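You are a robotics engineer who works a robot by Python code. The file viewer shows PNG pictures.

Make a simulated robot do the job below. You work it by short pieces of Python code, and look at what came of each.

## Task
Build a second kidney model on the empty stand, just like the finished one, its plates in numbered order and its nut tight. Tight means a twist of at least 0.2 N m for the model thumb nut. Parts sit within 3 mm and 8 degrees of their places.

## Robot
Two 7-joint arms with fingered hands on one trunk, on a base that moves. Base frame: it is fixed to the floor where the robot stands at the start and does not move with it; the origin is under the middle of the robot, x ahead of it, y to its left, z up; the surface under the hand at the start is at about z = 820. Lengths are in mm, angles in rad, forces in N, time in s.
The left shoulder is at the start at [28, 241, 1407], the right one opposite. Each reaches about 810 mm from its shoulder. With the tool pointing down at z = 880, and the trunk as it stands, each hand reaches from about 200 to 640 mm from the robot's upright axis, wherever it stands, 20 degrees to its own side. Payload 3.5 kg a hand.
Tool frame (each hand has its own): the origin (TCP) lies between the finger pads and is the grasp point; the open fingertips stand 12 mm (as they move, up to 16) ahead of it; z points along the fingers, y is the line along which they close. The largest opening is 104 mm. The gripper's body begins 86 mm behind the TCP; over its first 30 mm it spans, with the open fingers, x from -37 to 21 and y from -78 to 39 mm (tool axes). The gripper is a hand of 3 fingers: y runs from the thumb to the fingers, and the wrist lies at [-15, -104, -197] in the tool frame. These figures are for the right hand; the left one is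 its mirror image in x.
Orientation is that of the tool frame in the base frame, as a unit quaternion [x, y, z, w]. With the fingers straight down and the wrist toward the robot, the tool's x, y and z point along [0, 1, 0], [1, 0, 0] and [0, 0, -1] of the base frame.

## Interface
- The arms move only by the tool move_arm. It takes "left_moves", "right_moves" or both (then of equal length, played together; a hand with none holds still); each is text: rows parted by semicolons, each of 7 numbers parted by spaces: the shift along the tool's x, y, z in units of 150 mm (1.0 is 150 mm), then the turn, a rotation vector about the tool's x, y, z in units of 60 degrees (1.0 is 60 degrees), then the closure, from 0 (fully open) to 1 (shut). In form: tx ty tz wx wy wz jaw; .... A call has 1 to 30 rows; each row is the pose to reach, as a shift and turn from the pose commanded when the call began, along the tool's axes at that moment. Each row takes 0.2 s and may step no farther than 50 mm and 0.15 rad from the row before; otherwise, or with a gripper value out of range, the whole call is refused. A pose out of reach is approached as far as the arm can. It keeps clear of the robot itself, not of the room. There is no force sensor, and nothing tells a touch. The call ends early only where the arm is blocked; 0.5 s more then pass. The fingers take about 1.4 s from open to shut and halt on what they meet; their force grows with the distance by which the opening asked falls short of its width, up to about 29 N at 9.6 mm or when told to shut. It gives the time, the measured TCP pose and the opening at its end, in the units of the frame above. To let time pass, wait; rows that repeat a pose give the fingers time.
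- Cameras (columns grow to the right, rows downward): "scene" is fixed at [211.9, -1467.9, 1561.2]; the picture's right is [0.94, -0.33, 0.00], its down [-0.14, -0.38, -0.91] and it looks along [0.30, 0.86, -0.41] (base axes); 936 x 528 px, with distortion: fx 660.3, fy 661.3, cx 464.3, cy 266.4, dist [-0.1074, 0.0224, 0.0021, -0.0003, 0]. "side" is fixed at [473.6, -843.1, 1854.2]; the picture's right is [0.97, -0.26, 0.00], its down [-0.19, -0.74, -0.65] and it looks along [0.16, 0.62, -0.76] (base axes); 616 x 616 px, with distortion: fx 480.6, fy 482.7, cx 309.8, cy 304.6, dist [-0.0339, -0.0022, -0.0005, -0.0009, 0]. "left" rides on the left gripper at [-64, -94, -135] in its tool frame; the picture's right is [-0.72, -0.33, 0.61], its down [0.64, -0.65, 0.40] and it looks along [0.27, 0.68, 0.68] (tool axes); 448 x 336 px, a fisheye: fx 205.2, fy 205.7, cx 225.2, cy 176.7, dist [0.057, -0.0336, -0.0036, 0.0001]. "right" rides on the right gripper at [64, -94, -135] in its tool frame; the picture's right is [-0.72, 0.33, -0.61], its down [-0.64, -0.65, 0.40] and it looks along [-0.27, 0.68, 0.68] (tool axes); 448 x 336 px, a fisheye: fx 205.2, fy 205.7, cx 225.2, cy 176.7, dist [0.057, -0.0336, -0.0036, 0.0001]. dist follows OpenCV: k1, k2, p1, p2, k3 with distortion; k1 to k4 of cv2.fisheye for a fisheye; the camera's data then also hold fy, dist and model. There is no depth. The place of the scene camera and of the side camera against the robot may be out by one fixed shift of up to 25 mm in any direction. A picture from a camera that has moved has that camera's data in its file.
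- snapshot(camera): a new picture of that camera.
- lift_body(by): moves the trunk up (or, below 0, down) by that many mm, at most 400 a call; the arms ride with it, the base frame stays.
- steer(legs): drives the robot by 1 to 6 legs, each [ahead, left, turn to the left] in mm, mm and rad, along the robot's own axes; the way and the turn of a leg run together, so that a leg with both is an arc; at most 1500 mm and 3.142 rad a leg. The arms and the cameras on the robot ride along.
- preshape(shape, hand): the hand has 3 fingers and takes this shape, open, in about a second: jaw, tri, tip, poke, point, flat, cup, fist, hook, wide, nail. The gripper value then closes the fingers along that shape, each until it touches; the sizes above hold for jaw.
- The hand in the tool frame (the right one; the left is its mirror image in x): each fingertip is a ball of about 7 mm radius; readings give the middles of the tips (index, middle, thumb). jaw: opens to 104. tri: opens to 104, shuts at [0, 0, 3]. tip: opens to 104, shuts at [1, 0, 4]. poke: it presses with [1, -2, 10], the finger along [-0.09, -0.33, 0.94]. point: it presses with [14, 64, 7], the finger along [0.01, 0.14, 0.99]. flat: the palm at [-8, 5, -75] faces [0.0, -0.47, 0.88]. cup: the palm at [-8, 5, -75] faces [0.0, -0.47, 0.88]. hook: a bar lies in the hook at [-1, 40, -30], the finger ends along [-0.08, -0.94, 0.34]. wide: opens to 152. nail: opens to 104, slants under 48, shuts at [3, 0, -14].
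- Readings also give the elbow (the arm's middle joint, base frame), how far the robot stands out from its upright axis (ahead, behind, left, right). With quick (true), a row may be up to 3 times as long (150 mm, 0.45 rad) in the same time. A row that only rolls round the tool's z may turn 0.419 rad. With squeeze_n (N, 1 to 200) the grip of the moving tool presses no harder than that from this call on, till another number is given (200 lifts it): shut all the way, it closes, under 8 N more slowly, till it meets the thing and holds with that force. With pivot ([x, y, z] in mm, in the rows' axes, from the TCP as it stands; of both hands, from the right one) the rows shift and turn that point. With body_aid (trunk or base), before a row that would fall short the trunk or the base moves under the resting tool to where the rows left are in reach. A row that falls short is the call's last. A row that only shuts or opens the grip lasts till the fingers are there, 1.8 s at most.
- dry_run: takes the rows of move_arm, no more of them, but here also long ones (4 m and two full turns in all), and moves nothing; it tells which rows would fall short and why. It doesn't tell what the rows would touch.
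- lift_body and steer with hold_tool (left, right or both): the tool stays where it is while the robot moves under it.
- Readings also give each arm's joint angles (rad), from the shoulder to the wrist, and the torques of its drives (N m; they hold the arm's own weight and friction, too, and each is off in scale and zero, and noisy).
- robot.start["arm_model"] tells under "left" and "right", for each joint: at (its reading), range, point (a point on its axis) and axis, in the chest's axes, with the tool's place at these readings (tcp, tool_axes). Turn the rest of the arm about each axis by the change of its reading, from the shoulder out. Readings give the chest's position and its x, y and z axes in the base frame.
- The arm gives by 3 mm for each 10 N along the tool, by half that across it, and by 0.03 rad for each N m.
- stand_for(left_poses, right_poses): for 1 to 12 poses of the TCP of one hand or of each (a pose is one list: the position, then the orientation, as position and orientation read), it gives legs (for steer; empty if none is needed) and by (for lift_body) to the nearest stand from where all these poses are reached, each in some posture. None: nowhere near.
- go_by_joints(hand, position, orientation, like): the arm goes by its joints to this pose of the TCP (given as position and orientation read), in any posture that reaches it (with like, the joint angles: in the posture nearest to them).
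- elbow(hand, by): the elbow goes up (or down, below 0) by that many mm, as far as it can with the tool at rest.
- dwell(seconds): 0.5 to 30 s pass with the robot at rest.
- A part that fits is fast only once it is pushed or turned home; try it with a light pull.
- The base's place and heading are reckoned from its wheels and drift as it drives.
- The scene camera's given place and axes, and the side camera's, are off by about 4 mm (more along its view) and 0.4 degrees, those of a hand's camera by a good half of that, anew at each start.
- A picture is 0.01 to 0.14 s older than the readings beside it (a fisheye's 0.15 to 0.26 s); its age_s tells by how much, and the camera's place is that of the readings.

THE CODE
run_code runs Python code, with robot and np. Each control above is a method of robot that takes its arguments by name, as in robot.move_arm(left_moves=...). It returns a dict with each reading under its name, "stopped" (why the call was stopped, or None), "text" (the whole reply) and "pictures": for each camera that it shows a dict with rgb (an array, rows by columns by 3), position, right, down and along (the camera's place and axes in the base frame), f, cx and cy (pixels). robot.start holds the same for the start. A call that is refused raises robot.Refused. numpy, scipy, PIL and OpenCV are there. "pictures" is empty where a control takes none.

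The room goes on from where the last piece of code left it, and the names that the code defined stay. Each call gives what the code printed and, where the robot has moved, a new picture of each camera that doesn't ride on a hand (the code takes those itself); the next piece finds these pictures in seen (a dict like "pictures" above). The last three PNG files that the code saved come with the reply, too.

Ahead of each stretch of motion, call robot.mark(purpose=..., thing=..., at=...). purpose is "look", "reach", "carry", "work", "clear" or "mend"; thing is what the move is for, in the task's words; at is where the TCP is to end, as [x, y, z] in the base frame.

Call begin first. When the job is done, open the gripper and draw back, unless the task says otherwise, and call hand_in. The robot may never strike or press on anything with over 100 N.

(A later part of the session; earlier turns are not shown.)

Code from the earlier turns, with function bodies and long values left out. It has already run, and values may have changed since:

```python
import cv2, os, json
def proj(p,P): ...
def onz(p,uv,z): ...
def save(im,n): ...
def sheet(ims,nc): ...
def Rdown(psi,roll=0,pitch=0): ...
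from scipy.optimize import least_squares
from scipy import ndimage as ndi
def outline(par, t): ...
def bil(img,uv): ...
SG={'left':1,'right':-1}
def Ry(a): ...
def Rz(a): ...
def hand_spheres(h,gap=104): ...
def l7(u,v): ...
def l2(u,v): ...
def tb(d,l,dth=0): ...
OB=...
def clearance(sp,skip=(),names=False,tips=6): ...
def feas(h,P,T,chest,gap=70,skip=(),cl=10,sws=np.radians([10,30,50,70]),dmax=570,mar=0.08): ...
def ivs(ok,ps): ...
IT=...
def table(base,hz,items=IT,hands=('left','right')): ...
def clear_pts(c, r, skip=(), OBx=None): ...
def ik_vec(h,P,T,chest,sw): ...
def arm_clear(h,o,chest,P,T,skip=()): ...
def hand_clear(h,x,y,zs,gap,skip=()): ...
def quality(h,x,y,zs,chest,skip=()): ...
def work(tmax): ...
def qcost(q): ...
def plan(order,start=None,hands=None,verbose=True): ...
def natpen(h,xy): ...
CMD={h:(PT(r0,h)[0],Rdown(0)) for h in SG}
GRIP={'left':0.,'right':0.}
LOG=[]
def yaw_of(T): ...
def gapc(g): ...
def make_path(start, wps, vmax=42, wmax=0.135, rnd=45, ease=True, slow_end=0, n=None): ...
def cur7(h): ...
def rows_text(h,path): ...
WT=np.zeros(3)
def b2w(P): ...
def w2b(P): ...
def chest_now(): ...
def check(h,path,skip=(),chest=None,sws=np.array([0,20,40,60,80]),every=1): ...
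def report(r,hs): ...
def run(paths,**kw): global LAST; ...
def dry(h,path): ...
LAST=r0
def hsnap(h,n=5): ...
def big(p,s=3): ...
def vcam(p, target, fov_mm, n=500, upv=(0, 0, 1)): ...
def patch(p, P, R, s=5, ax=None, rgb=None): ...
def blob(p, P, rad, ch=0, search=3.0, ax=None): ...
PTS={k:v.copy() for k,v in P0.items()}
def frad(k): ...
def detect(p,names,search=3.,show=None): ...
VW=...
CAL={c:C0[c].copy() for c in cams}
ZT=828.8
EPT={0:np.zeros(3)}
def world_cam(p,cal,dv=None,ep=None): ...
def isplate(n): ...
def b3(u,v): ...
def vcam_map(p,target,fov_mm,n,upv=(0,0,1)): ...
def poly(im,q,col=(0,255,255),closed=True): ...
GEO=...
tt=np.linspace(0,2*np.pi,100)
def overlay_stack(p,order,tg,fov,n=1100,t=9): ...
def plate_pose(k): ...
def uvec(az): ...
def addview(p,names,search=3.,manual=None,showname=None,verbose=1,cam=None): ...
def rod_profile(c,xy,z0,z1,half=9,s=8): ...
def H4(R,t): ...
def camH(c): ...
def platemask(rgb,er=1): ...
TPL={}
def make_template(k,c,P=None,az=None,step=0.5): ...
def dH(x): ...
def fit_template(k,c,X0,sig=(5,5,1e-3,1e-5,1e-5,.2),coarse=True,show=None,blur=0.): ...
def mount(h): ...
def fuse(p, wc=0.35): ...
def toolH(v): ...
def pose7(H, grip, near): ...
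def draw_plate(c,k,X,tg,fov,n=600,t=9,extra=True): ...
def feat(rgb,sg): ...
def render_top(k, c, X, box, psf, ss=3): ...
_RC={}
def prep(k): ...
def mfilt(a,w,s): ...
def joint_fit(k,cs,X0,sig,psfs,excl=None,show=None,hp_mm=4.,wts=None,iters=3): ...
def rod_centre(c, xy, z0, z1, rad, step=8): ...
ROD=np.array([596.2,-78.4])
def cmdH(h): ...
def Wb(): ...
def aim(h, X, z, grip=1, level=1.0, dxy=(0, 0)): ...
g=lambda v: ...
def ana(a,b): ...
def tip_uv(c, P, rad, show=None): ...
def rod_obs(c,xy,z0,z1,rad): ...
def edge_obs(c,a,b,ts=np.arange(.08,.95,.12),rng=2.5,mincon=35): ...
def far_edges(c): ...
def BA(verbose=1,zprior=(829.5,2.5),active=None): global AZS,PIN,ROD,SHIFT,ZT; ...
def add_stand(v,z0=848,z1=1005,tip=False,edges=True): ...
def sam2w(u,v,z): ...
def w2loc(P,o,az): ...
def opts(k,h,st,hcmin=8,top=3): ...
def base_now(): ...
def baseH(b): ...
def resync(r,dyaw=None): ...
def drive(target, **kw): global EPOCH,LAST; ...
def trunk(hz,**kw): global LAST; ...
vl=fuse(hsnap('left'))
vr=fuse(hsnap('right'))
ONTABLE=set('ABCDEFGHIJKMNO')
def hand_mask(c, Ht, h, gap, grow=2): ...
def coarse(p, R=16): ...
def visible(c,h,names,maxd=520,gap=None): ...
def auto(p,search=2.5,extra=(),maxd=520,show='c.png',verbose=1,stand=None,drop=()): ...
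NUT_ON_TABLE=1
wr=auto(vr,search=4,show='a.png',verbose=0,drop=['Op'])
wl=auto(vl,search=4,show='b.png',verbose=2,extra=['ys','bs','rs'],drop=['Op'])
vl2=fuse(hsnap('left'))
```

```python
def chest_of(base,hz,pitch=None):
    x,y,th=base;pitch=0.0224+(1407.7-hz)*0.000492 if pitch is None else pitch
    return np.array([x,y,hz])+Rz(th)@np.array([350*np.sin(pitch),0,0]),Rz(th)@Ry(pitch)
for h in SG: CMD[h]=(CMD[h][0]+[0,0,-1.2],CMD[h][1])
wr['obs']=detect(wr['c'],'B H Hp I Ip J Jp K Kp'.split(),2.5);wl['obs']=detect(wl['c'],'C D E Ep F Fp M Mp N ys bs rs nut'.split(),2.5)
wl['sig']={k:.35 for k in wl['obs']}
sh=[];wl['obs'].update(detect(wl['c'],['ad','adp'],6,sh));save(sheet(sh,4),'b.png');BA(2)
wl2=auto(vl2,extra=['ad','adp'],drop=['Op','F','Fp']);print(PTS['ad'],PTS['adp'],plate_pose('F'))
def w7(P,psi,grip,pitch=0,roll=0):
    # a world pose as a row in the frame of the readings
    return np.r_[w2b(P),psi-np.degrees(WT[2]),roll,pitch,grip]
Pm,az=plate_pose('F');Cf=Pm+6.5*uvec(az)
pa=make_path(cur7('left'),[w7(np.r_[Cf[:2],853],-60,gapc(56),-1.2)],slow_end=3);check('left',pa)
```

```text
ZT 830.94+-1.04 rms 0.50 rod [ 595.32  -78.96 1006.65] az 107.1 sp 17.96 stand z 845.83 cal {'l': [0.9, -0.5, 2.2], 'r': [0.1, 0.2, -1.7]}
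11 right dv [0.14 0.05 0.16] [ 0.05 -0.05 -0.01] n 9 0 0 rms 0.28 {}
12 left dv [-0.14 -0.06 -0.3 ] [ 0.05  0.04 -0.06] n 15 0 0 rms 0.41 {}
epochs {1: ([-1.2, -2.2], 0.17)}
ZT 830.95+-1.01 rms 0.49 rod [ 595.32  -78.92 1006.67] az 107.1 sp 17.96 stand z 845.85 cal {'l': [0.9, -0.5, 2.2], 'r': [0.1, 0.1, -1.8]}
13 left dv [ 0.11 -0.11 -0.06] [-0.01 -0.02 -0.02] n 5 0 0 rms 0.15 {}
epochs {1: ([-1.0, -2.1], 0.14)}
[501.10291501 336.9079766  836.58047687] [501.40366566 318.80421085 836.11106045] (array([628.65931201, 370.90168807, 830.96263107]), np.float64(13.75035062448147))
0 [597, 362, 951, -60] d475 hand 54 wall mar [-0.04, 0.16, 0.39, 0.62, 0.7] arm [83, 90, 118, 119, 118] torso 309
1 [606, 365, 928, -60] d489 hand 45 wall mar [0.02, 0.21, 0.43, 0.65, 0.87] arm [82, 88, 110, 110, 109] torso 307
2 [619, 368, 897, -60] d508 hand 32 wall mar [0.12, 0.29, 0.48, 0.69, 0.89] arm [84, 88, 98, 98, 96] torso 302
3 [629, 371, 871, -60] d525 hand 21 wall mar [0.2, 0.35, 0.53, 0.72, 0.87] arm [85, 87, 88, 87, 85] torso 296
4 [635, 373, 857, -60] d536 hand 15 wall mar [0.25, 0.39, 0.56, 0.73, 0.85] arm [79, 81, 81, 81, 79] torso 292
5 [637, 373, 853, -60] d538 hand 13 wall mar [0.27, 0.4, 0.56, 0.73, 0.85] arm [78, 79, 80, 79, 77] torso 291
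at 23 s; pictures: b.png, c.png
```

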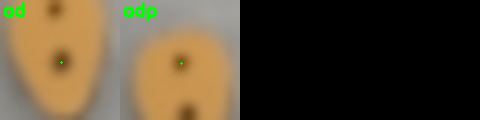

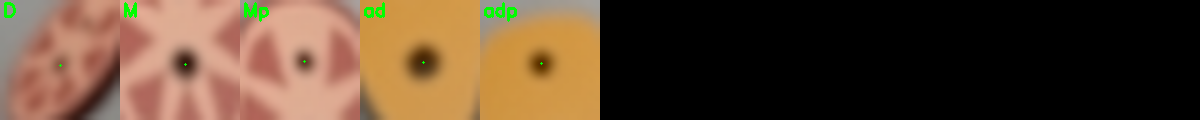

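```python
r=run({'left':pa})
vl3=fuse(hsnap('left'));save(big(vl3),'a.png')
wl3=auto(vl3,extra=['ad','adp'],drop=['Op']);print(plate_pose('F'),PTS['Fp'],wl3['obs'].keys())
print('actual-cmd',(toolH(wl3)[:3,3]-b2w(CMD['left'][0])).round(2))
```

```text
t24.9 left pos [635.7 372.7 851.9] err [-1.2 -0.3 -1.1] rot err [0.1  0.11 0.05] gap 56.5 swivel 36 q [0.37, 0.88, 0.32, 0.99, 1.33, -1.48, -1.35] tips [[-5.7, 35.3, 3.5], [10.7, 34.5, 3.9], [0.4, -35.8, 2.5]]
ZT 831.16+-0.98 rms 0.49 rod [ 595.32  -78.8  1006.8 ] az 107.1 sp 17.96 stand z 846.02 cal {'l': [1.0, -0.5, 2.4], 'r': [0.1, -0.0, -1.8]}
14 left dv [-0.37 -0.22 -0.47] [0.03 0.02 0.  ] n 4 0 0 rms 0.18 {}
epochs {1: ([-1.4, -2.5], 0.17)}
(array([628.67584998, 371.06091943, 831.16325815]), np.float64(15.321098491723243)) [646.88926684 376.05075599 831.15644142] dict_keys(['E', 'Ep', 'F', 'Fp'])
actual-cmd [-1.07 -0.43 -1.09]
at 25 s; pictures: scene, side, a.png, c.png
```

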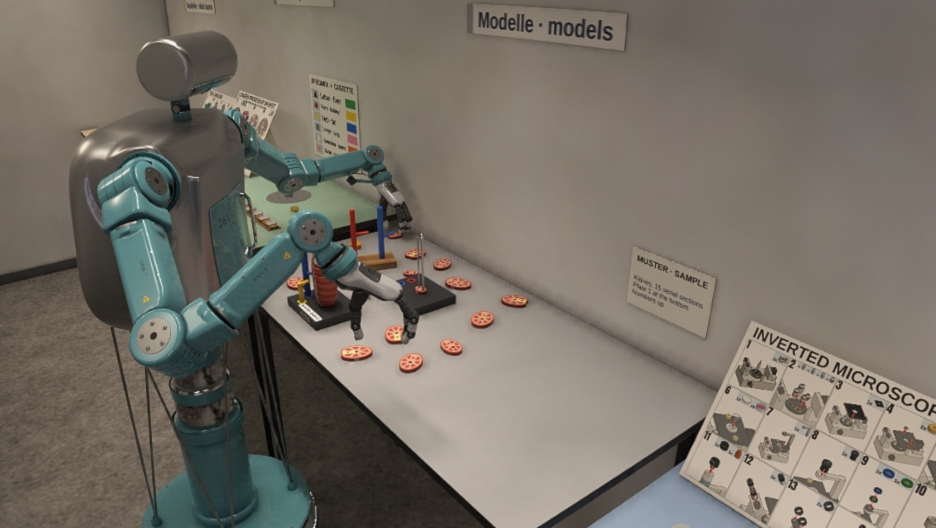

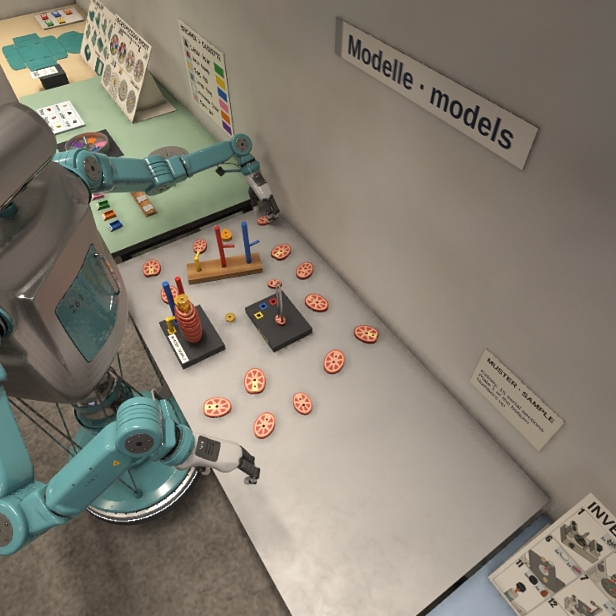

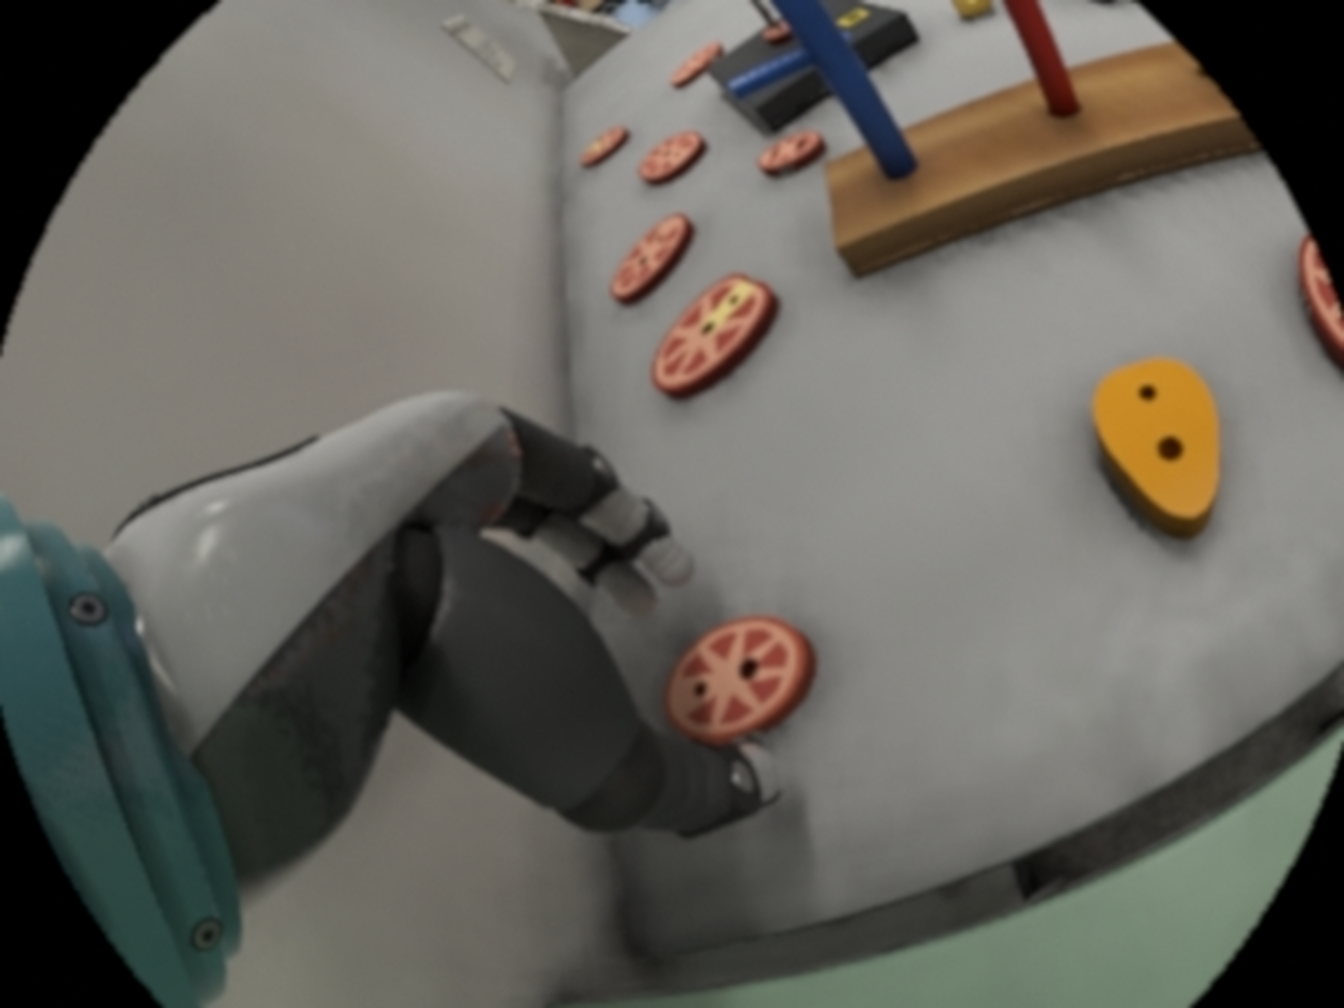

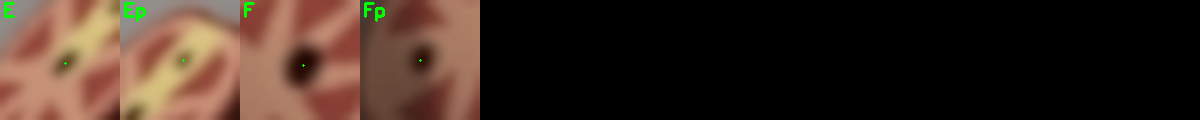

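```python
def blob(p,P,rad,ch=0,search=3.,ax=None):
    P=np.array(P,float);mmpx=np.linalg.norm(P-p['position'])/p['f']
    im,U,V,X=patch(p,P,rad+search+4*mmpx+3,4,ax);g=np.maximum(im[...,ch],1)
    if ch==0 and mmpx<1.7:
        # pyramids are darker than the pink: a mix of red and green takes most of that out
        g=np.maximum(im[...,0]*1.45-im[...,1]*.7,1) if im[...,0].mean()>1.25*im[...,1].mean() and rad<4 else g
    gs=ndi.gaussian_filter(g,4*max(rad*.55,.3*mmpx))/ndi.gaussian_filter(g,4*(rad*1.5+mmpx));m=np.hypot(U,V)<=search
    i=np.unravel_index(np.where(m,gs,1e9).argmin(),g.shape);c=np.array([U[i],V[i]])
    for it in range(4):
        rr=np.hypot(U-c[0],V-c[1]);Ro=rad+1.3*mmpx;rg=(rr>Ro-.2)&(rr<Ro+1.4)
        A=np.c_[np.ones(rg.sum()),U[rg]-c[0],V[rg]-c[1]];co=np.linalg.lstsq(A,np.log(g[rg]),rcond=None)[0]
        n=g/np.exp(co[0]+co[1]*(U-c[0])+co[2]*(V-c[1])) if mmpx<1.7 else g/np.exp(co[0])
        bg=np.percentile(n[rg],25);lo=n[rr<rad].min()
        w=np.clip((bg*.88+lo*.12-n)/(0.5*(bg-lo)+1e-6),0,1)*(rr<Ro)
        if w.sum()<=0: return None,0
        c=np.array([(w*U).sum(),(w*V).sum()])/w.sum()
    a=np.eye(3)[:2] if ax is None else np.asarray(ax)
    return proj(p,P+c[0]*a[0]+c[1]*a[1]),(bg-lo)/bg
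for j in[4,5,7,10,13,14]:
    v=VW[j];o=detect(v['c'],[k for k in v['obs'] if isplate(k)],2.)
    print(j,{k:(o[k]-v['obs'][k]).round(2).tolist() for k in o},[round(float(np.linalg.norm(onz(v['c'],o[k],ZT)-onz(v['c'],o[k+'p'],ZT))),2) for k in o if k+'p' in o])
m=hand_mask(wl3['c'],toolH(wl3),'left',60);im=vl3['rgb'].copy();im[m]=im[m]*.6+np.array([0,80,0]);save(cv2.resize(im,None,fx=2,fy=2),'a.png')
```

```text
4 {'I': [0.08, 0.09], 'Ip': [-0.0, -0.0], 'K': [-0.08, 0.07], 'Kp': [0.05, 0.01], 'L': [-0.04, 0.02], 'Lp': [-0.07, -0.02], 'E': [-0.01, 0.01]} [17.91, 18.0, 18.27]
5 {'L': [0.01, -0.01], 'Lp': [-0.07, -0.01], 'K': [-0.08, 0.04], 'Kp': [0.03, 0.01], 'J': [-0.01, 0.05], 'Jp': [-0.02, -0.02]} [18.15, 17.88, 18.29]
7 {'B': [0.02, 0.02], 'Bp': [-0.03, -0.01], 'C': [0.01, -0.01], 'Cp': [-0.01, -0.0], 'D': [-0.01, 0.02], 'Dp': [-0.01, 0.01], 'E': [-0.01, 0.01], 'Ep': [-0.01, 0.0], 'F': [0.02, -0.0]} [18.22, 18.33, 17.94, 18.23]
10 {'C': [-0.04, 0.01], 'Cp': [-0.01, 0.01], 'D': [-0.01, 0.02], 'Dp': [-0.01, 0.0], 'E': [-0.0, 0.01], 'Ep': [0.01, 0.01], 'G': [0.12, -0.0], 'Gp': [0.03, 0.01]} [18.07, 18.08, 18.06, 17.97]
13 {'D': [0.0, 0.0], 'M': [-0.0, -0.08], 'Mp': [-0.04, -0.02]} [18.09]
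14 {'E': [0.17, -0.18], 'Ep': [0.03, -0.01], 'F': [-0.06, -0.03], 'Fp': [0.31, -0.24]} [17.78, 18.44]
at 25 s; pictures: a.png
```

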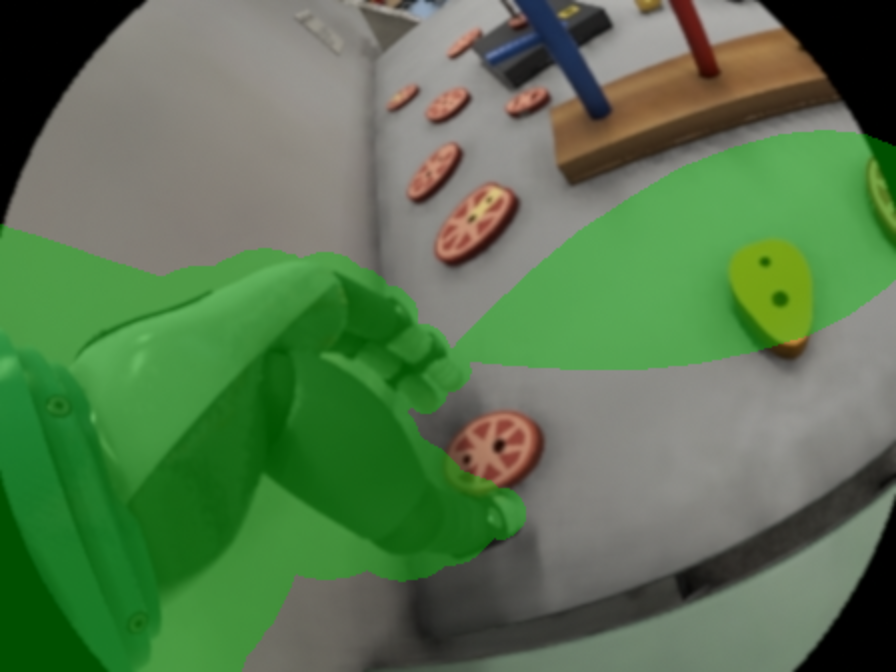

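```python
SP=18.0
def hand_mask(c,Ht,h,gap,grow=1):
    hs=hand_spheres(h,gap);m=np.zeros(c['rgb'].shape[:2],np.uint8)
    for x in hs[:21]:
        P=Ht[:3,:3]@x[:3]+Ht[:3,3];d=np.linalg.norm(P-c['position'])
        a=(P-c['position'])/d;e1=np.cross(a,[.3,.2,1]);e1/=np.linalg.norm(e1);e2=np.cross(a,e1);rr=np.tan(np.arcsin(min(x[3]*.92/d,.95)))*d
        cv2.fillPoly(m,[np.round(proj(c,P+rr*(np.cos(tt)[:,None]*e1+np.sin(tt)[:,None]*e2))).astype(np.int32)],1)
    return ndi.binary_dilation(m,iterations=grow)
def outline_fit(k,c,P,az):
    # outer edge of the top face: far side against the table, near side against the dark rim
    a,b,cc,nd=GEO[k];par=np.array([P[0],P[1],np.radians(az),a/2,b/2,cc,nd]);f=c['rgb'].astype(np.float32)
    for rng in(3.5,2,1.5):
        t=np.linspace(0,2*np.pi,72,endpoint=False);o=outline(par,t);tg=outline(par,t+1e-3)-o;nr=np.stack([tg[:,1],-tg[:,0]],-1);nr/=np.linalg.norm(nr,axis=1)[:,None]
        s=np.arange(-rng-2,rng+2.01,.1);Q=o[:,None]+nr[:,None]*s[None,:,None];v=bil(f,proj(c,np.concatenate([Q,np.full(Q.shape[:2]+(1,),P[2])],-1)))
        facing=((c['position'][:2]-o)*nr).sum(1)/(c['position'][2]-P[2])
        # near side: silhouette of the lower edge instead
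        Q2=np.concatenate([Q,np.full(Q.shape[:2]+(1,),P[2]-9)],-1);v=np.where((facing>0)[:,None,None],bil(f,proj(c,Q2)),v)
        G=np.log(v[...,1:].mean(-1)+5)-np.log(v[...,0]+5)*.6;g=ndi.gaussian_filter1d(G,4,axis=1,order=1);m=np.abs(s)<=rng;i=np.where(m)[0][g[:,m].argmax(1)]
        e=o+nr*s[i][:,None];ok=(v[:,-1].mean(-1)>55)&((v[:,-1,0]-v[:,-1,2])/(v[:,-1,0]+v[:,-1,2])<.15)&((v[:,0,0]-v[:,0,2])/(v[:,0,0]+v[:,0,2]+5)>.2)
        def res(x):
            q=par.copy();q[3:6]=x[:3];q[6]=x[3] if nd else 0;return np.r_[((outline(q,t)-e)*nr).sum(1)[ok],x[3]*1e-3]
        z=least_squares(res,par[3:7],loss='cauchy',f_scale=.4);par[3:6]=z.x[:3];par[6]=z.x[3] if nd else 0
    return (2*par[3],2*par[4],par[5],par[6]),np.median(np.abs(z.fun)),ok.sum()
def survey(k,c,show=None):
    a=onz(c,blob(c,PTS[k],3.5,search=2.5)[0],ZT);b=onz(c,blob(c,PTS[k+'p'],2.5,search=2.5)[0],ZT);d=np.linalg.norm(b-a);az=np.degrees(np.arctan2(*(b-a)[1::-1]))
    P=a+uvec(az)*(d-SP)*.3;geo,e,n=outline_fit(k,c,P,az);print(k,'spacing %.2f az %.1f'%(d,az),P.round(2),'size',np.round(geo,1),'err %.2f n %d'%(e,n))
    GEO[k]=tuple(geo);X=make_template(k,c,P,az)
    if show is not None: show.append(draw_plate(c,k,X,P+GEO[k][2]*uvec(az)-[0,0,4],90,500,extra=False));show.append(vcam(c,P+GEO[k][2]*uvec(az)-[0,0,4],90,500))
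    return X
wl3['obs']=detect(wl3['c'],'D Dp E Ep F Fp ad adp'.split(),2.5);wl2['obs']=detect(wl2['c'],'D E Ep M Mp N Np ad adp'.split(),2.5);BA(2)
sh=[];XF=survey('F',wl3['c'],sh);survey('M',wl2['c'],sh);survey('K',VW[5]['c'],sh);survey('I',VW[4]['c'],sh);save(sheet(sh,4),'a.png')
```

```text
ZT 831.16+-0.97 rms 0.50 rod [ 595.26  -78.88 1006.81] az 107.1 sp 17.96 stand z 846.02 cal {'l': [0.9, -0.4, 2.4], 'r': [0.1, 0.0, -1.8]}
13 left dv [0.35 0.06 0.12] [-0.06  0.01 -0.02] n 9 0 0 rms 0.21 {}
14 left dv [-0.33 -0.3  -0.49] [0.01 0.01 0.02] n 8 0 0 rms 0.51 {}
epochs {1: ([-1.3, -2.7], 0.19)}
F spacing 18.43 az 15.4 [628.84 371.03 831.16] size [51.6 37.8  7.8  0. ] err 0.32 n 60
M spacing 18.13 az -103.6 [414.42 307.74 831.16] size [59.9 43.5  5.7  0. ] err 0.19 n 66
K spacing 17.88 az 170.3 [ 389.97 -272.51  831.16] size [70.8 50.8  1.5  5.2] err 0.20 n 60
I spacing 17.91 az -99.3 [ 491.45 -223.32  831.16] size [75.2 53.8  1.6  4.9] err 0.50 n 72
at 25 s; pictures: a.png
```

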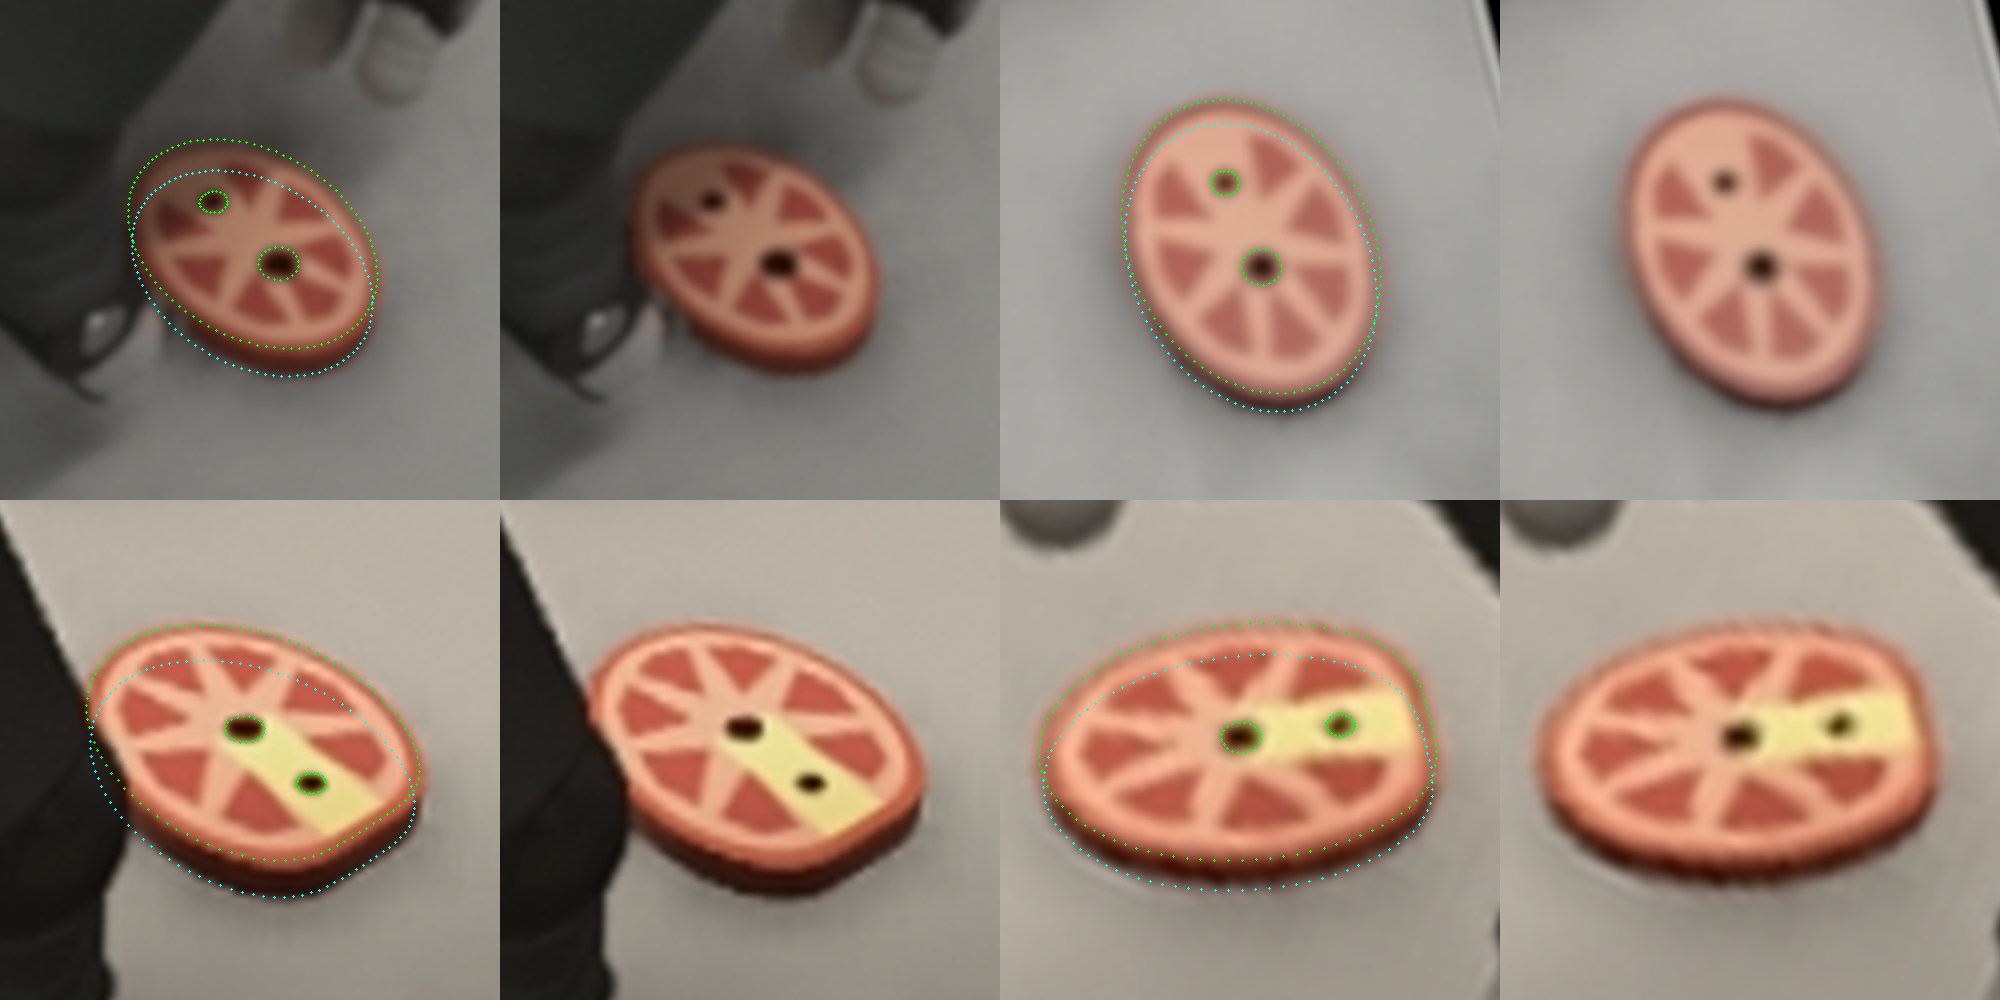

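```python
def grasp(h,k,X,psi,v,pitch=-1.2,dz=1.6,sq=10,margin=13,du=0.,gap=None):
    # from the hover down round the plate, then shut
    s=-SG[h];C=(X@[GEO[k][2]+du,0,0,1])[:3];T=Rdown(psi);P=C+T[:,0]*1.2*s;P[2]=ZT+dz
    err=toolH(v)[:3,3]-b2w(CMD[h][0]);w=w7(P-err*[1,1,.8],psi,GRIP[h] if gap is None else gapc(gap),pitch)
    run({h:make_path(cur7(h),[w],slow_end=3,n=3)});t1=LAST[h+'_joint torques']
    w[6]=1;run({h:w[None]},squeeze_n=sq);print(np.round(np.array(t1)-LOG[-3][1][h+'_joint torques'],1))
    return fuse(hsnap(h),.15)
vl4=grasp('left','F',XF,-60,wl3)
ONTABLE.discard('F');wl4=auto(vl4,extra=['ad','adp'],drop=['Op'])
sh=[];X=joint_fit('F',[wl4['c']],XF,(4,4,.01,.001,.001,.15),[.1],show=sh);INT=np.linalg.inv(toolH(wl4))@X;print(INT.round(3))
save(sheet([draw_plate(wl4['c'],'F',X,X[:3,3],90,600,extra=False),sh[0]],1),'a.png')
```

```text
t26.0 left pos [639.1 372.6 832.1] err [ 0.2 -1.  -1.6] rot err [0.1  0.11 0.1 ] gap 56.5 swivel 35 q [0.41, 0.86, 0.29, 0.9, 1.31, -1.44, -1.41] tips [[-5.7, 35.3, 3.5], [10.7, 34.5, 3.9], [0.4, -35.8, 2.5]]
t27.5 left pos [639.  372.9 832.1] err [ 0.1 -0.7 -1.6] rot err [ 0.13 -0.    0.1 ] gap 32.2 swivel 35 q [0.41, 0.86, 0.29, 0.9, 1.31, -1.44, -1.41] tips [[-5.8, 21.5, 3.9], [11.0, 21.8, 3.6], [-0.4, -25.5, 3.4]]
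[-0.  -0.1 -0.2  0.7 -0.  -0.1  0.1]
ZT 831.07+-0.96 rms 0.49 rod [ 595.25  -78.89 1006.75] az 107.1 sp 17.96 stand z 845.94 cal {'l': [0.8, -0.4, 2.4], 'r': [0.1, 0.1, -1.8]}
15 left dv [ 0.3  -0.09  0.28] [-0.02  0.    0.05] n 4 0 0 rms 0.12 {}
epochs {1: ([-1.2, -2.6], 0.18)}
shift [-1.39  3.77 -0.  ] +- [0.03 0.03 0.01] turn [-0.    0.28  1.2 ] +- [0.06 0.24 0.18] rms [(1229, 0.29)]
[[ 9.720e-01  2.350e-01  5.000e-03 -7.385e+00]
 [ 2.350e-01 -9.720e-01  2.100e-02 -7.069e+00]
 [ 1.000e-02 -1.900e-02 -1.000e+00  1.634e+00]
 [ 0.000e+00  0.000e+00  0.000e+00  1.000e+00]]
at 28 s; pictures: scene, side, c.png, a.png
```

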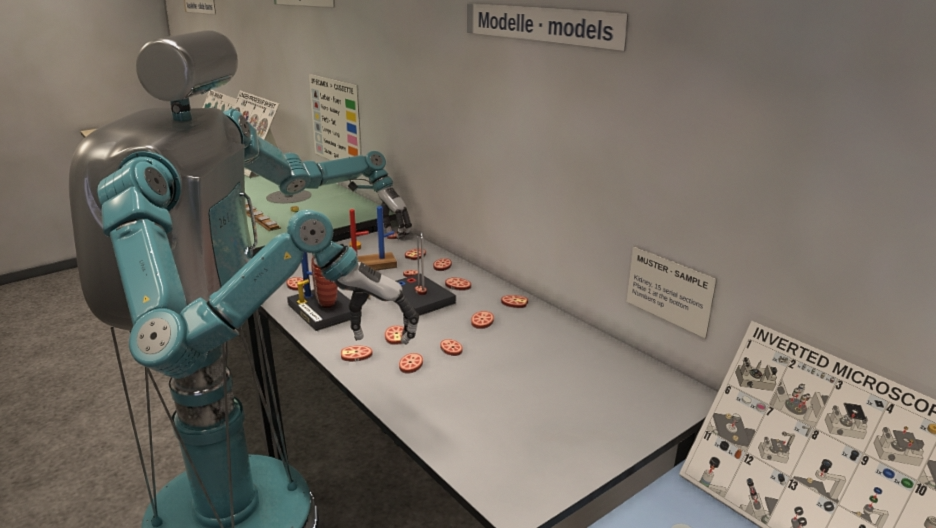

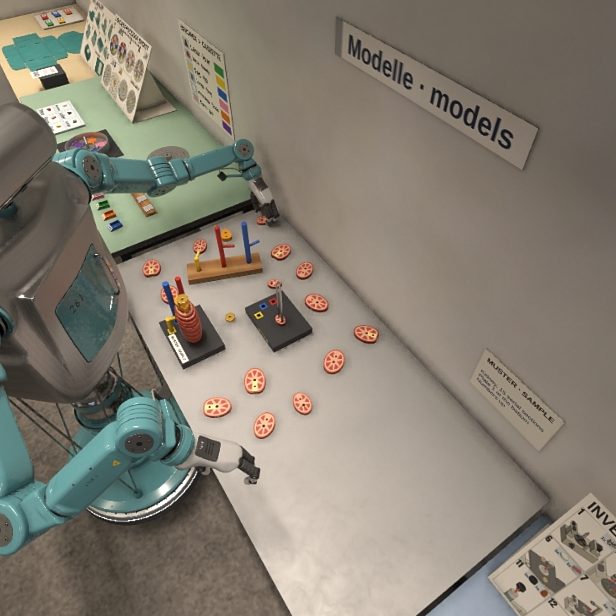

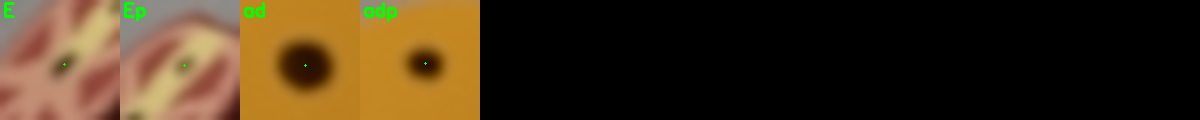

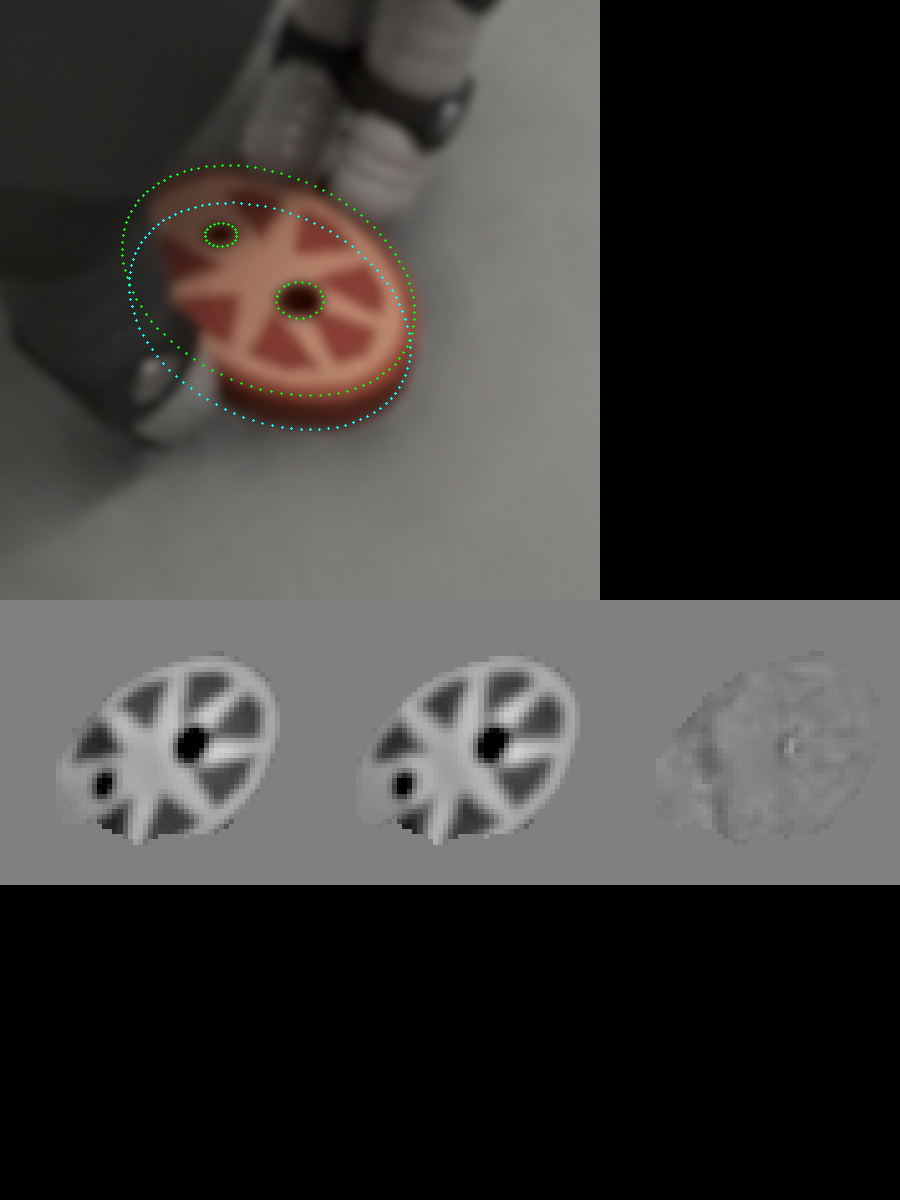

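```python
_jf=joint_fit
def joint_fit(k,cs,X0,sig,psfs,show=None,hp_mm=4.,wts=None,iters=3,quiet=False):
    prep(k);_RC.clear();sig=np.array(sig,float);sc=np.minimum(sig,[1,1,1,.03,.03,.03]);free=np.where(sig>np.array([.02]*3+[.002]*3))[0];x=np.zeros(6);T=TPL[k]
    pts=np.c_[T['U'][T['m']],T['V'][T['m']],np.zeros(T['m'].sum()),np.ones(T['m'].sum())][::7];D=[]
    for c in cs:
        uv=proj(c,(pts@X0.T)[:,:3]);lo=np.floor(uv.min(0)-9).astype(int);hi=np.ceil(uv.max(0)+9).astype(int);box=(int(lo[0]),int(lo[1]),int(hi[0]),int(hi[1]))
        mmpx=np.linalg.norm(X0[:3,3]-c['position'])/c['f'];I=c['rgb'][box[1]:box[3],box[0]:box[2]].astype(np.float32)
        pm=platemask(I,2 if mmpx<1.3 else 0) if 'pm' not in c else c['pm'][box[1]:box[3],box[0]:box[2]]
        D.append((box,mmpx,I,pm))
    def res(x,W,parts=False):
        out=[];vis=[]
        for n,(c,(box,mmpx,I,pm),p,w) in enumerate(zip(cs,D,psfs,W)):
            im,cov=render_top(k,c,X0@dH(x),box,p);s=max(hp_mm/mmpx,2.);rr=[]
            for ch in(0,1):
                a=np.log(I[...,ch]+15);b=np.log(im[...,ch]+15);a=a-mfilt(a,w,s);b=b-mfilt(b,w,s);m=w>0
                g=np.sqrt((a[m]@a[m])/(b[m]@b[m]));rr.append((a[m]/max(g,.3)-b[m])/.06*(.5 if wts is None else wts[n]))
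                if ch==1: vis.append((a*w/max(g,.3),b*w))
            out.append(np.concatenate(rr))
        return (out,vis) if parts else np.concatenate(out)
    masks=lambda x:[((render_top(k,c,X0@dH(x),d[0],p)[1]>(.97 if d[1]<1.3 else .8))&d[3]).astype(np.float32) for c,d,p in zip(cs,D,psfs)]
    if sig[0]>=3:
        cand=[np.array([a,b,0,0,0,g]) for a in(-4,-2,0,2,4) for b in(-4,-2,0,2,4) for g in((-.12,0,.12) if sig[5]>=.15 else(0,))]
        x=min(cand,key=lambda x:np.mean(res(x,masks(x))**2))
    for it in range(iters):
        W=masks(x)
        for j in range(5):
            r=res(x,W);J=np.stack([(res(x+e*sc*.03,W)-res(x-e*sc*.03,W))/.06 for e in np.eye(6)[free]],1);w=1/np.sqrt(1+(r/.7)**2)
            Hh=J.T@(J*w[:,None])+np.diag((sc/sig)[free]**2);st=np.linalg.solve(Hh,J.T@(r*w)+(x*sc/sig**2)[free]);x[free]-=np.clip(st,-1.5,1.5)*sc[free]
            if np.abs(st).max()<.01: break
    sd=np.zeros(6);sd[free]=np.sqrt(np.diag(np.linalg.inv(Hh)))*sc[free];out,vis=res(x,W,True)
    if not quiet: print('shift',x[:3].round(2),'+-',sd[:3].round(2),'turn',np.degrees(x[3:]).round(2),'+-',np.degrees(sd[3:]).round(2),'rms',[(len(o)//2,round(float(np.sqrt(np.mean(o**2))),2)) for o in out])
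    if show is not None:
        for a,b in vis:
            z=np.hstack([a,b,a-b]);f=900/z.shape[1];z=cv2.resize(np.clip(128+z*200,0,255).astype(np.uint8),None,fx=f,fy=f,interpolation=cv2.INTER_NEAREST);show.append(np.dstack([z]*3))
    return X0@dH(x)
X=joint_fit('F',[wl4['c']],XF,(4,4,0,0,0,.15),[.1]);INT=np.linalg.inv(toolH(wl4))@X
joint_fit('F',[wl4['c']],X,(2,2,2,.05,.05,.1),[.1])
IT['M']=(413,302,-103.6,44);IT['O']=(260.5,242,-97,53)
for st in [(35,-160,-22,1407),(35,-180,-25,1407),(35,-200,-25,1407),(35,-160,-15,1370),(35,-200,-20,1370)]:
    ch=chest_of(tb(*st[:3]),st[3]);print(st,'F place',quality('left',*ROD,[941,1065],ch,skip=('rod','pin'))[21].round(2))
    for k,hs in(('M',['left']),('J',SG),('N',['left']),('K',SG),('O',['left'])): print('  ',k,sorted(sum([opts(k,h,st,top=2) for h in hs],[]))[::-1][:3])
```

```text
code57:29: RuntimeWarning: invalid value encountered in divide
  Hh=J.T@(J*w[:,None])+np.diag((sc/sig)[free]**2);st=np.linalg.solve(Hh,J.T@(r*w)+(x*sc/sig**2)[free]);x[free]-=np.clip(st,-1.5,1.5)*sc[free]
Traceback (most recent call last):
  File "code57", line 37, in <module>
    X=joint_fit('F',[wl4['c']],XF,(4,4,0,0,0,.15),[.1]);INT=np.linalg.inv(toolH(wl4))@X
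  File "code57", line 29, in joint_fit
    Hh=J.T@(J*w[:,None])+np.diag((sc/sig)[free]**2);st=np.linalg.solve(Hh,J.T@(r*w)+(x*sc/sig**2)[free]);x[free]-=np.clip(st,-1.5,1.5)*sc[free]
                                                                                                         ^^^^^^^^^^^^^^^^^^^^^^^^^^^^^^^^^^^^^^
numpy._core._exceptions._UFuncOutputCastingError: Cannot cast ufunc 'subtract' output from dtype('float64') to dtype('int64') with casting rule 'same_kind'
at 28 s; pictures: none, as the robot has not moved
```

```python
def joint_fit(k,cs,X0,sig,psfs,show=None,hp_mm=4.,wts=None,iters=3,quiet=False):
    prep(k);_RC.clear();sig=np.maximum(np.array(sig,float),1e-6);sc=np.minimum(sig,[1,1,1,.03,.03,.03]);free=np.where(sig>np.array([.02]*3+[.002]*3))[0];x=np.zeros(6);T=TPL[k]
    pts=np.c_[T['U'][T['m']],T['V'][T['m']],np.zeros(T['m'].sum()),np.ones(T['m'].sum())][::7];D=[]
    for c in cs:
        uv=proj(c,(pts@X0.T)[:,:3]);lo=np.floor(uv.min(0)-9).astype(int);hi=np.ceil(uv.max(0)+9).astype(int);box=(int(lo[0]),int(lo[1]),int(hi[0]),int(hi[1]))
        mmpx=np.linalg.norm(X0[:3,3]-c['position'])/c['f'];I=c['rgb'][box[1]:box[3],box[0]:box[2]].astype(np.float32)
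        pm=platemask(I,2 if mmpx<1.3 else 0) if 'pm' not in c else c['pm'][box[1]:box[3],box[0]:box[2]]
        D.append((box,mmpx,I,pm))
    def res(x,W,parts=False):
        out=[];vis=[]
        for n,(c,(box,mmpx,I,pm),p,w) in enumerate(zip(cs,D,psfs,W)):
            im,cov=render_top(k,c,X0@dH(x),box,p);s=max(hp_mm/mmpx,2.);rr=[]
            for ch in(0,1):
                a=np.log(I[...,ch]+15);b=np.log(np.maximum(im[...,ch],0)+15);a=a-mfilt(a,w,s);b=b-mfilt(b,w,s);m=w>0
                g=np.sqrt((a[m]@a[m])/(b[m]@b[m]));rr.append((a[m]/max(g,.3)-b[m])/.06*(.5 if wts is None else wts[n]))
                if ch==1: vis.append((a*w/max(g,.3),b*w))
            out.append(np.concatenate(rr))
        return (out,vis) if parts else np.concatenate(out)
    masks=lambda x:[((render_top(k,c,X0@dH(x),d[0],p)[1]>(.97 if d[1]<1.3 else .8))&d[3]).astype(np.float32) for c,d,p in zip(cs,D,psfs)]
    if sig[0]>=3:
        cand=[np.array([a,b,0,0,0,g],float) for a in(-4,-2,0,2,4) for b in(-4,-2,0,2,4) for g in((-.12,0,.12) if sig[5]>=.15 else(0,))]
        x=min(cand,key=lambda x:np.mean(res(x,masks(x))**2))
    for it in range(iters):
        W=masks(x)
        for j in range(5):
            r=res(x,W);J=np.stack([(res(x+e*sc*.03,W)-res(x-e*sc*.03,W))/.06 for e in np.eye(6)[free]],1);w=1/np.sqrt(1+(r/.7)**2)
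            Hh=J.T@(J*w[:,None])+np.diag((sc/sig)[free]**2);st=np.linalg.solve(Hh,J.T@(r*w)+(x*sc/sig**2)[free]);x[free]-=np.clip(st,-1.5,1.5)*sc[free]
            if np.abs(st).max()<.01: break
    sd=np.zeros(6);sd[free]=np.sqrt(np.diag(np.linalg.inv(Hh)))*sc[free];out,vis=res(x,W,True)
    if not quiet: print('shift',x[:3].round(2),'+-',sd[:3].round(2),'turn',np.degrees(x[3:]).round(2),'+-',np.degrees(sd[3:]).round(2),'rms',[(len(o)//2,round(float(np.sqrt(np.mean(o**2))),2)) for o in out])
    if show is not None:
        for a,b in vis:
            z=np.hstack([a,b,a-b]);f=900/z.shape[1];z=cv2.resize(np.clip(128+z*200,0,255).astype(np.uint8),None,fx=f,fy=f,interpolation=cv2.INTER_NEAREST);show.append(np.dstack([z]*3))
    return X0@dH(x)
X=joint_fit('F',[wl4['c']],XF,(4,4,0,0,0,.15),[.1]);INT=np.linalg.inv(toolH(wl4))@X
joint_fit('F',[wl4['c']],X,(2,2,2,.05,.05,.1),[.1])
IT['M']=(413,302,-103.6,44);IT['O']=(260.5,242,-97,53)
for st in [(35,-160,-22,1407),(35,-180,-25,1407),(35,-200,-25,1407),(35,-160,-15,1370),(35,-200,-20,1370)]:
    ch=chest_of(tb(*st[:3]),st[3]);print(st,'F place',quality('left',*ROD,[941,1065],ch,skip=('rod','pin'))[21].round(2))
    for k,hs in(('M',['left']),('J',SG),('N',['left']),('K',SG),('O',['left'])): print('  ',k,sorted(sum([opts(k,h,st,top=2) for h in hs],[]))[::-1][:3])
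```

```text
shift [-1.39  3.77  0.  ] +- [0.03 0.02 0.  ] turn [0.   0.   1.31] +- [0.   0.   0.14] rms [(1231, 0.29)]
shift [ 0.63 -0.57 -1.06] +- [0.27 0.26 0.47] turn [-0.69  0.52 -0.31] +- [0.34 0.33 0.19] rms [(1219, 0.27)]
(35, -160, -22, 1407) F place 1.1
   M [(0.82, 'l', 60, 163, -90, 1.2, 1.2), (0.57, 'l', 100, -156, -50, 0.9, 1.2)]
   J [(0.97, 'r', -30, -83, 20, 1.2, 1.2), (0.96, 'r', -40, -93, 10, 1.2, 1.0), (-5.01, 'l', -40, -93, 10, -5.0, 1.2)]
   N [(1.0, 'l', -80, 179, -70, 1.2, 1.2), (0.93, 'l', -70, -170, -60, 1.1, 1.2)]
   K [(1.0, 'r', 80, -89, 20, 1.2, 1.2), (0.92, 'r', 90, -79, 30, 1.2, 1.2), (0.54, 'l', -30, 160, -90, 0.8, 1.2)]
   O [(0.13, 'l', 90, -173, -70, 0.2, 1.2), (0.03, 'l', 100, -163, -60, 0.2, 1.2)]
(35, -180, -25, 1407) F place 0.9
   M [(0.82, 'l', 60, 163, -90, 1.2, 1.2), (0.68, 'l', 100, -156, -50, 1.1, 1.2)]
   J [(0.49, 'r', -30, -83, 20, 1.2, 0.5), (0.47, 'r', -20, -73, 30, 1.2, 0.6), (-0.26, 'l', -40, -93, 10, -0.3, 1.2)]
   N [(1.0, 'l', -80, 179, -70, 1.2, 1.2), (0.93, 'l', -70, -170, -60, 1.1, 1.2)]
   K [(0.77, 'l', -20, 170, -80, 0.8, 1.2), (0.76, 'l', -30, 160, -90, 1.0, 1.2), (0.56, 'r', 90, -79, 30, 1.2, 0.6)]
   O [(0.06, 'l', 100, -163, -60, 0.2, 1.2), (0.06, 'l', 90, -173, -70, 0.1, 1.2)]
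(35, -200, -25, 1407) F place 0.87
   M [(0.82, 'l', 60, 163, -90, 1.2, 1.2), (0.68, 'l', 100, -156, -50, 1.2, 1.2)]
   J [(0.42, 'l', -40, -93, 10, 0.4, 1.2), (0.25, 'l', -50, -103, 0, 0.4, 1.2), (0.18, 'r', -20, -73, 30, 1.2, 0.4)]
   N [(1.0, 'l', -80, 179, -70, 1.2, 1.2), (0.93, 'l', -70, -170, -60, 1.2, 1.2)]
   K [(0.64, 'l', -30, 160, -90, 0.9, 1.2), (0.59, 'l', -20, 170, -80, 0.7, 1.2), (0.28, 'r', 90, -79, 30, 1.2, 0.4)]
   O [(0.12, 'l', 90, -173, -70, 0.2, 1.2), (0.11, 'l', 100, -163, -60, 0.3, 1.2)]
(35, -160, -15, 1370) F place 0.92
   M [(0.73, 'l', 60, 163, -90, 1.2, 0.9), (0.0, 'l', 100, -156, -50, 0.3, 1.2)]
   J [(0.97, 'r', -30, -83, 20, 1.2, 1.2), (0.83, 'r', -20, -73, 30, 1.2, 1.2), (-5.01, 'l', -40, -93, 10, -5.0, 1.2)]
   N [(1.0, 'l', -80, 179, -70, 1.1, 1.2), (0.93, 'l', -90, 169, -80, 1.2, 1.2)]
   K [(1.0, 'r', 80, -89, 20, 1.2, 1.2), (0.94, 'r', 70, -99, 10, 1.1, 1.2), (0.66, 'l', -30, 160, -90, 1.0, 0.9)]
   O [(-0.2, 'l', -150, -53, 50, 0.4, 0.4), (-0.22, 'l', 100, -163, -60, -0.0, 1.2)]
(35, -200, -20, 1370) F place 0.7
   M [(0.82, 'l', 60, 163, -90, 1.2, 1.2), (0.62, 'l', 50, 153, -100, 1.2, 1.2)]
   J [(0.93, 'r', -30, -83, 20, 1.0, 1.2), (0.83, 'r', -20, -73, 30, 1.2, 1.2), (0.73, 'l', -40, -93, 10, 0.7, 1.2)]
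   N [(1.0, 'l', -80, 179, -70, 1.0, 1.2), (0.93, 'l', -90, 169, -80, 1.0, 1.2)]
   K [(1.0, 'r', 80, -89, 20, 1.2, 1.2), (0.92, 'r', 90, -79, 30, 1.2, 1.2), (0.53, 'l', -30, 160, -90, 0.8, 1.2)]
   O [(-0.48, 'l', -150, -53, 50, 0.1, 0.2), (-0.51, 'l', -140, -43, 60, 0.3, 0.1)]
at 28 s; pictures: none, as the robot has not moved
```

```python
robot.mark(purpose='carry',thing='plate 2',at=[598,-72,941])
a=cur7('left');pa=make_path(a,[a+[0,0,35,0,0,0,0],a+[-55,-25,60,0,0,0,0]],rnd=25)
run({'left':pa})
r=trunk(1407)
vl5=fuse(hsnap('left'));wl5=auto(vl5,extra=['ad','adp'],drop=['Op'],search=4)
sh=[];X=joint_fit('F',[wl5['c']],toolH(wl5)@INT,(3,3,.7,.03,.03,.15),[.1],show=sh)
save(sheet([draw_plate(wl5['c'],'F',X,X[:3,3],90,600,extra=False),big(vl5,2)],2),'a.png')
```

```text
t28.9 left pos [582.8 349.7 894. ] err [-1.1  1.1  0.3] rot err [ 0.19 -0.22  0.21] gap 31.3 swivel 39 q [0.03, 0.85, 0.56, 1.46, 1.38, -1.54, -1.1] tips [[-5.8, 21.5, 3.9], [11.0, 20.3, 4.1], [-1.3, -25.4, 2.6]]
chest [51.3, -31.3, 1405.6] [0.9401, -0.3401, -0.023] None
t31.6 left pos [ 583.3  347.  1071.2] err [-0.6 -1.6 -0.8] rot err [-0.11 -0.42  0.21] gap 31.3 swivel 45 q [0.08, 0.89, 0.42, 1.35, 1.38, -1.48, -1.11] tips [[-5.8, 21.5, 3.9], [11.0, 20.3, 4.1], [0.3, -24.3, 3.1]]
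t31.6 right pos [ 403.9 -506.4 1175.7] err [ 1.3  0.6 -1.2] rot err [ 0.04 -0.25  0.05] gap 66.6 swivel 45 q [0.61, 0.77, -0.29, 1.91, 0.7, -1.56, 0.44] tips [[6.3, 39.9, 4.4], [-10.6, 40.0, 4.2], [-0.4, -40.7, 3.2]]
ZT 831.08+-0.96 rms 0.49 rod [ 595.26  -78.89 1006.76] az 107.1 sp 17.96 stand z 845.95 cal {'l': [0.9, -0.4, 2.4], 'r': [0.1, 0.1, -1.8]}
16 left dv [ 0.18  0.06 -0.03] [ 0.01 -0.04 -0.03] n 7 0 0 rms 0.20 {}
epochs {1: ([-1.2, -2.5], 0.17)}
shift [ 0.61 -2.36 -0.47] +- [0.23 0.23 0.41] turn [ 1.03 -0.43  1.17] +- [0.35 0.33 0.21] rms [(1098, 0.37)]
at 32 s; pictures: scene, side, c.png, a.png
```

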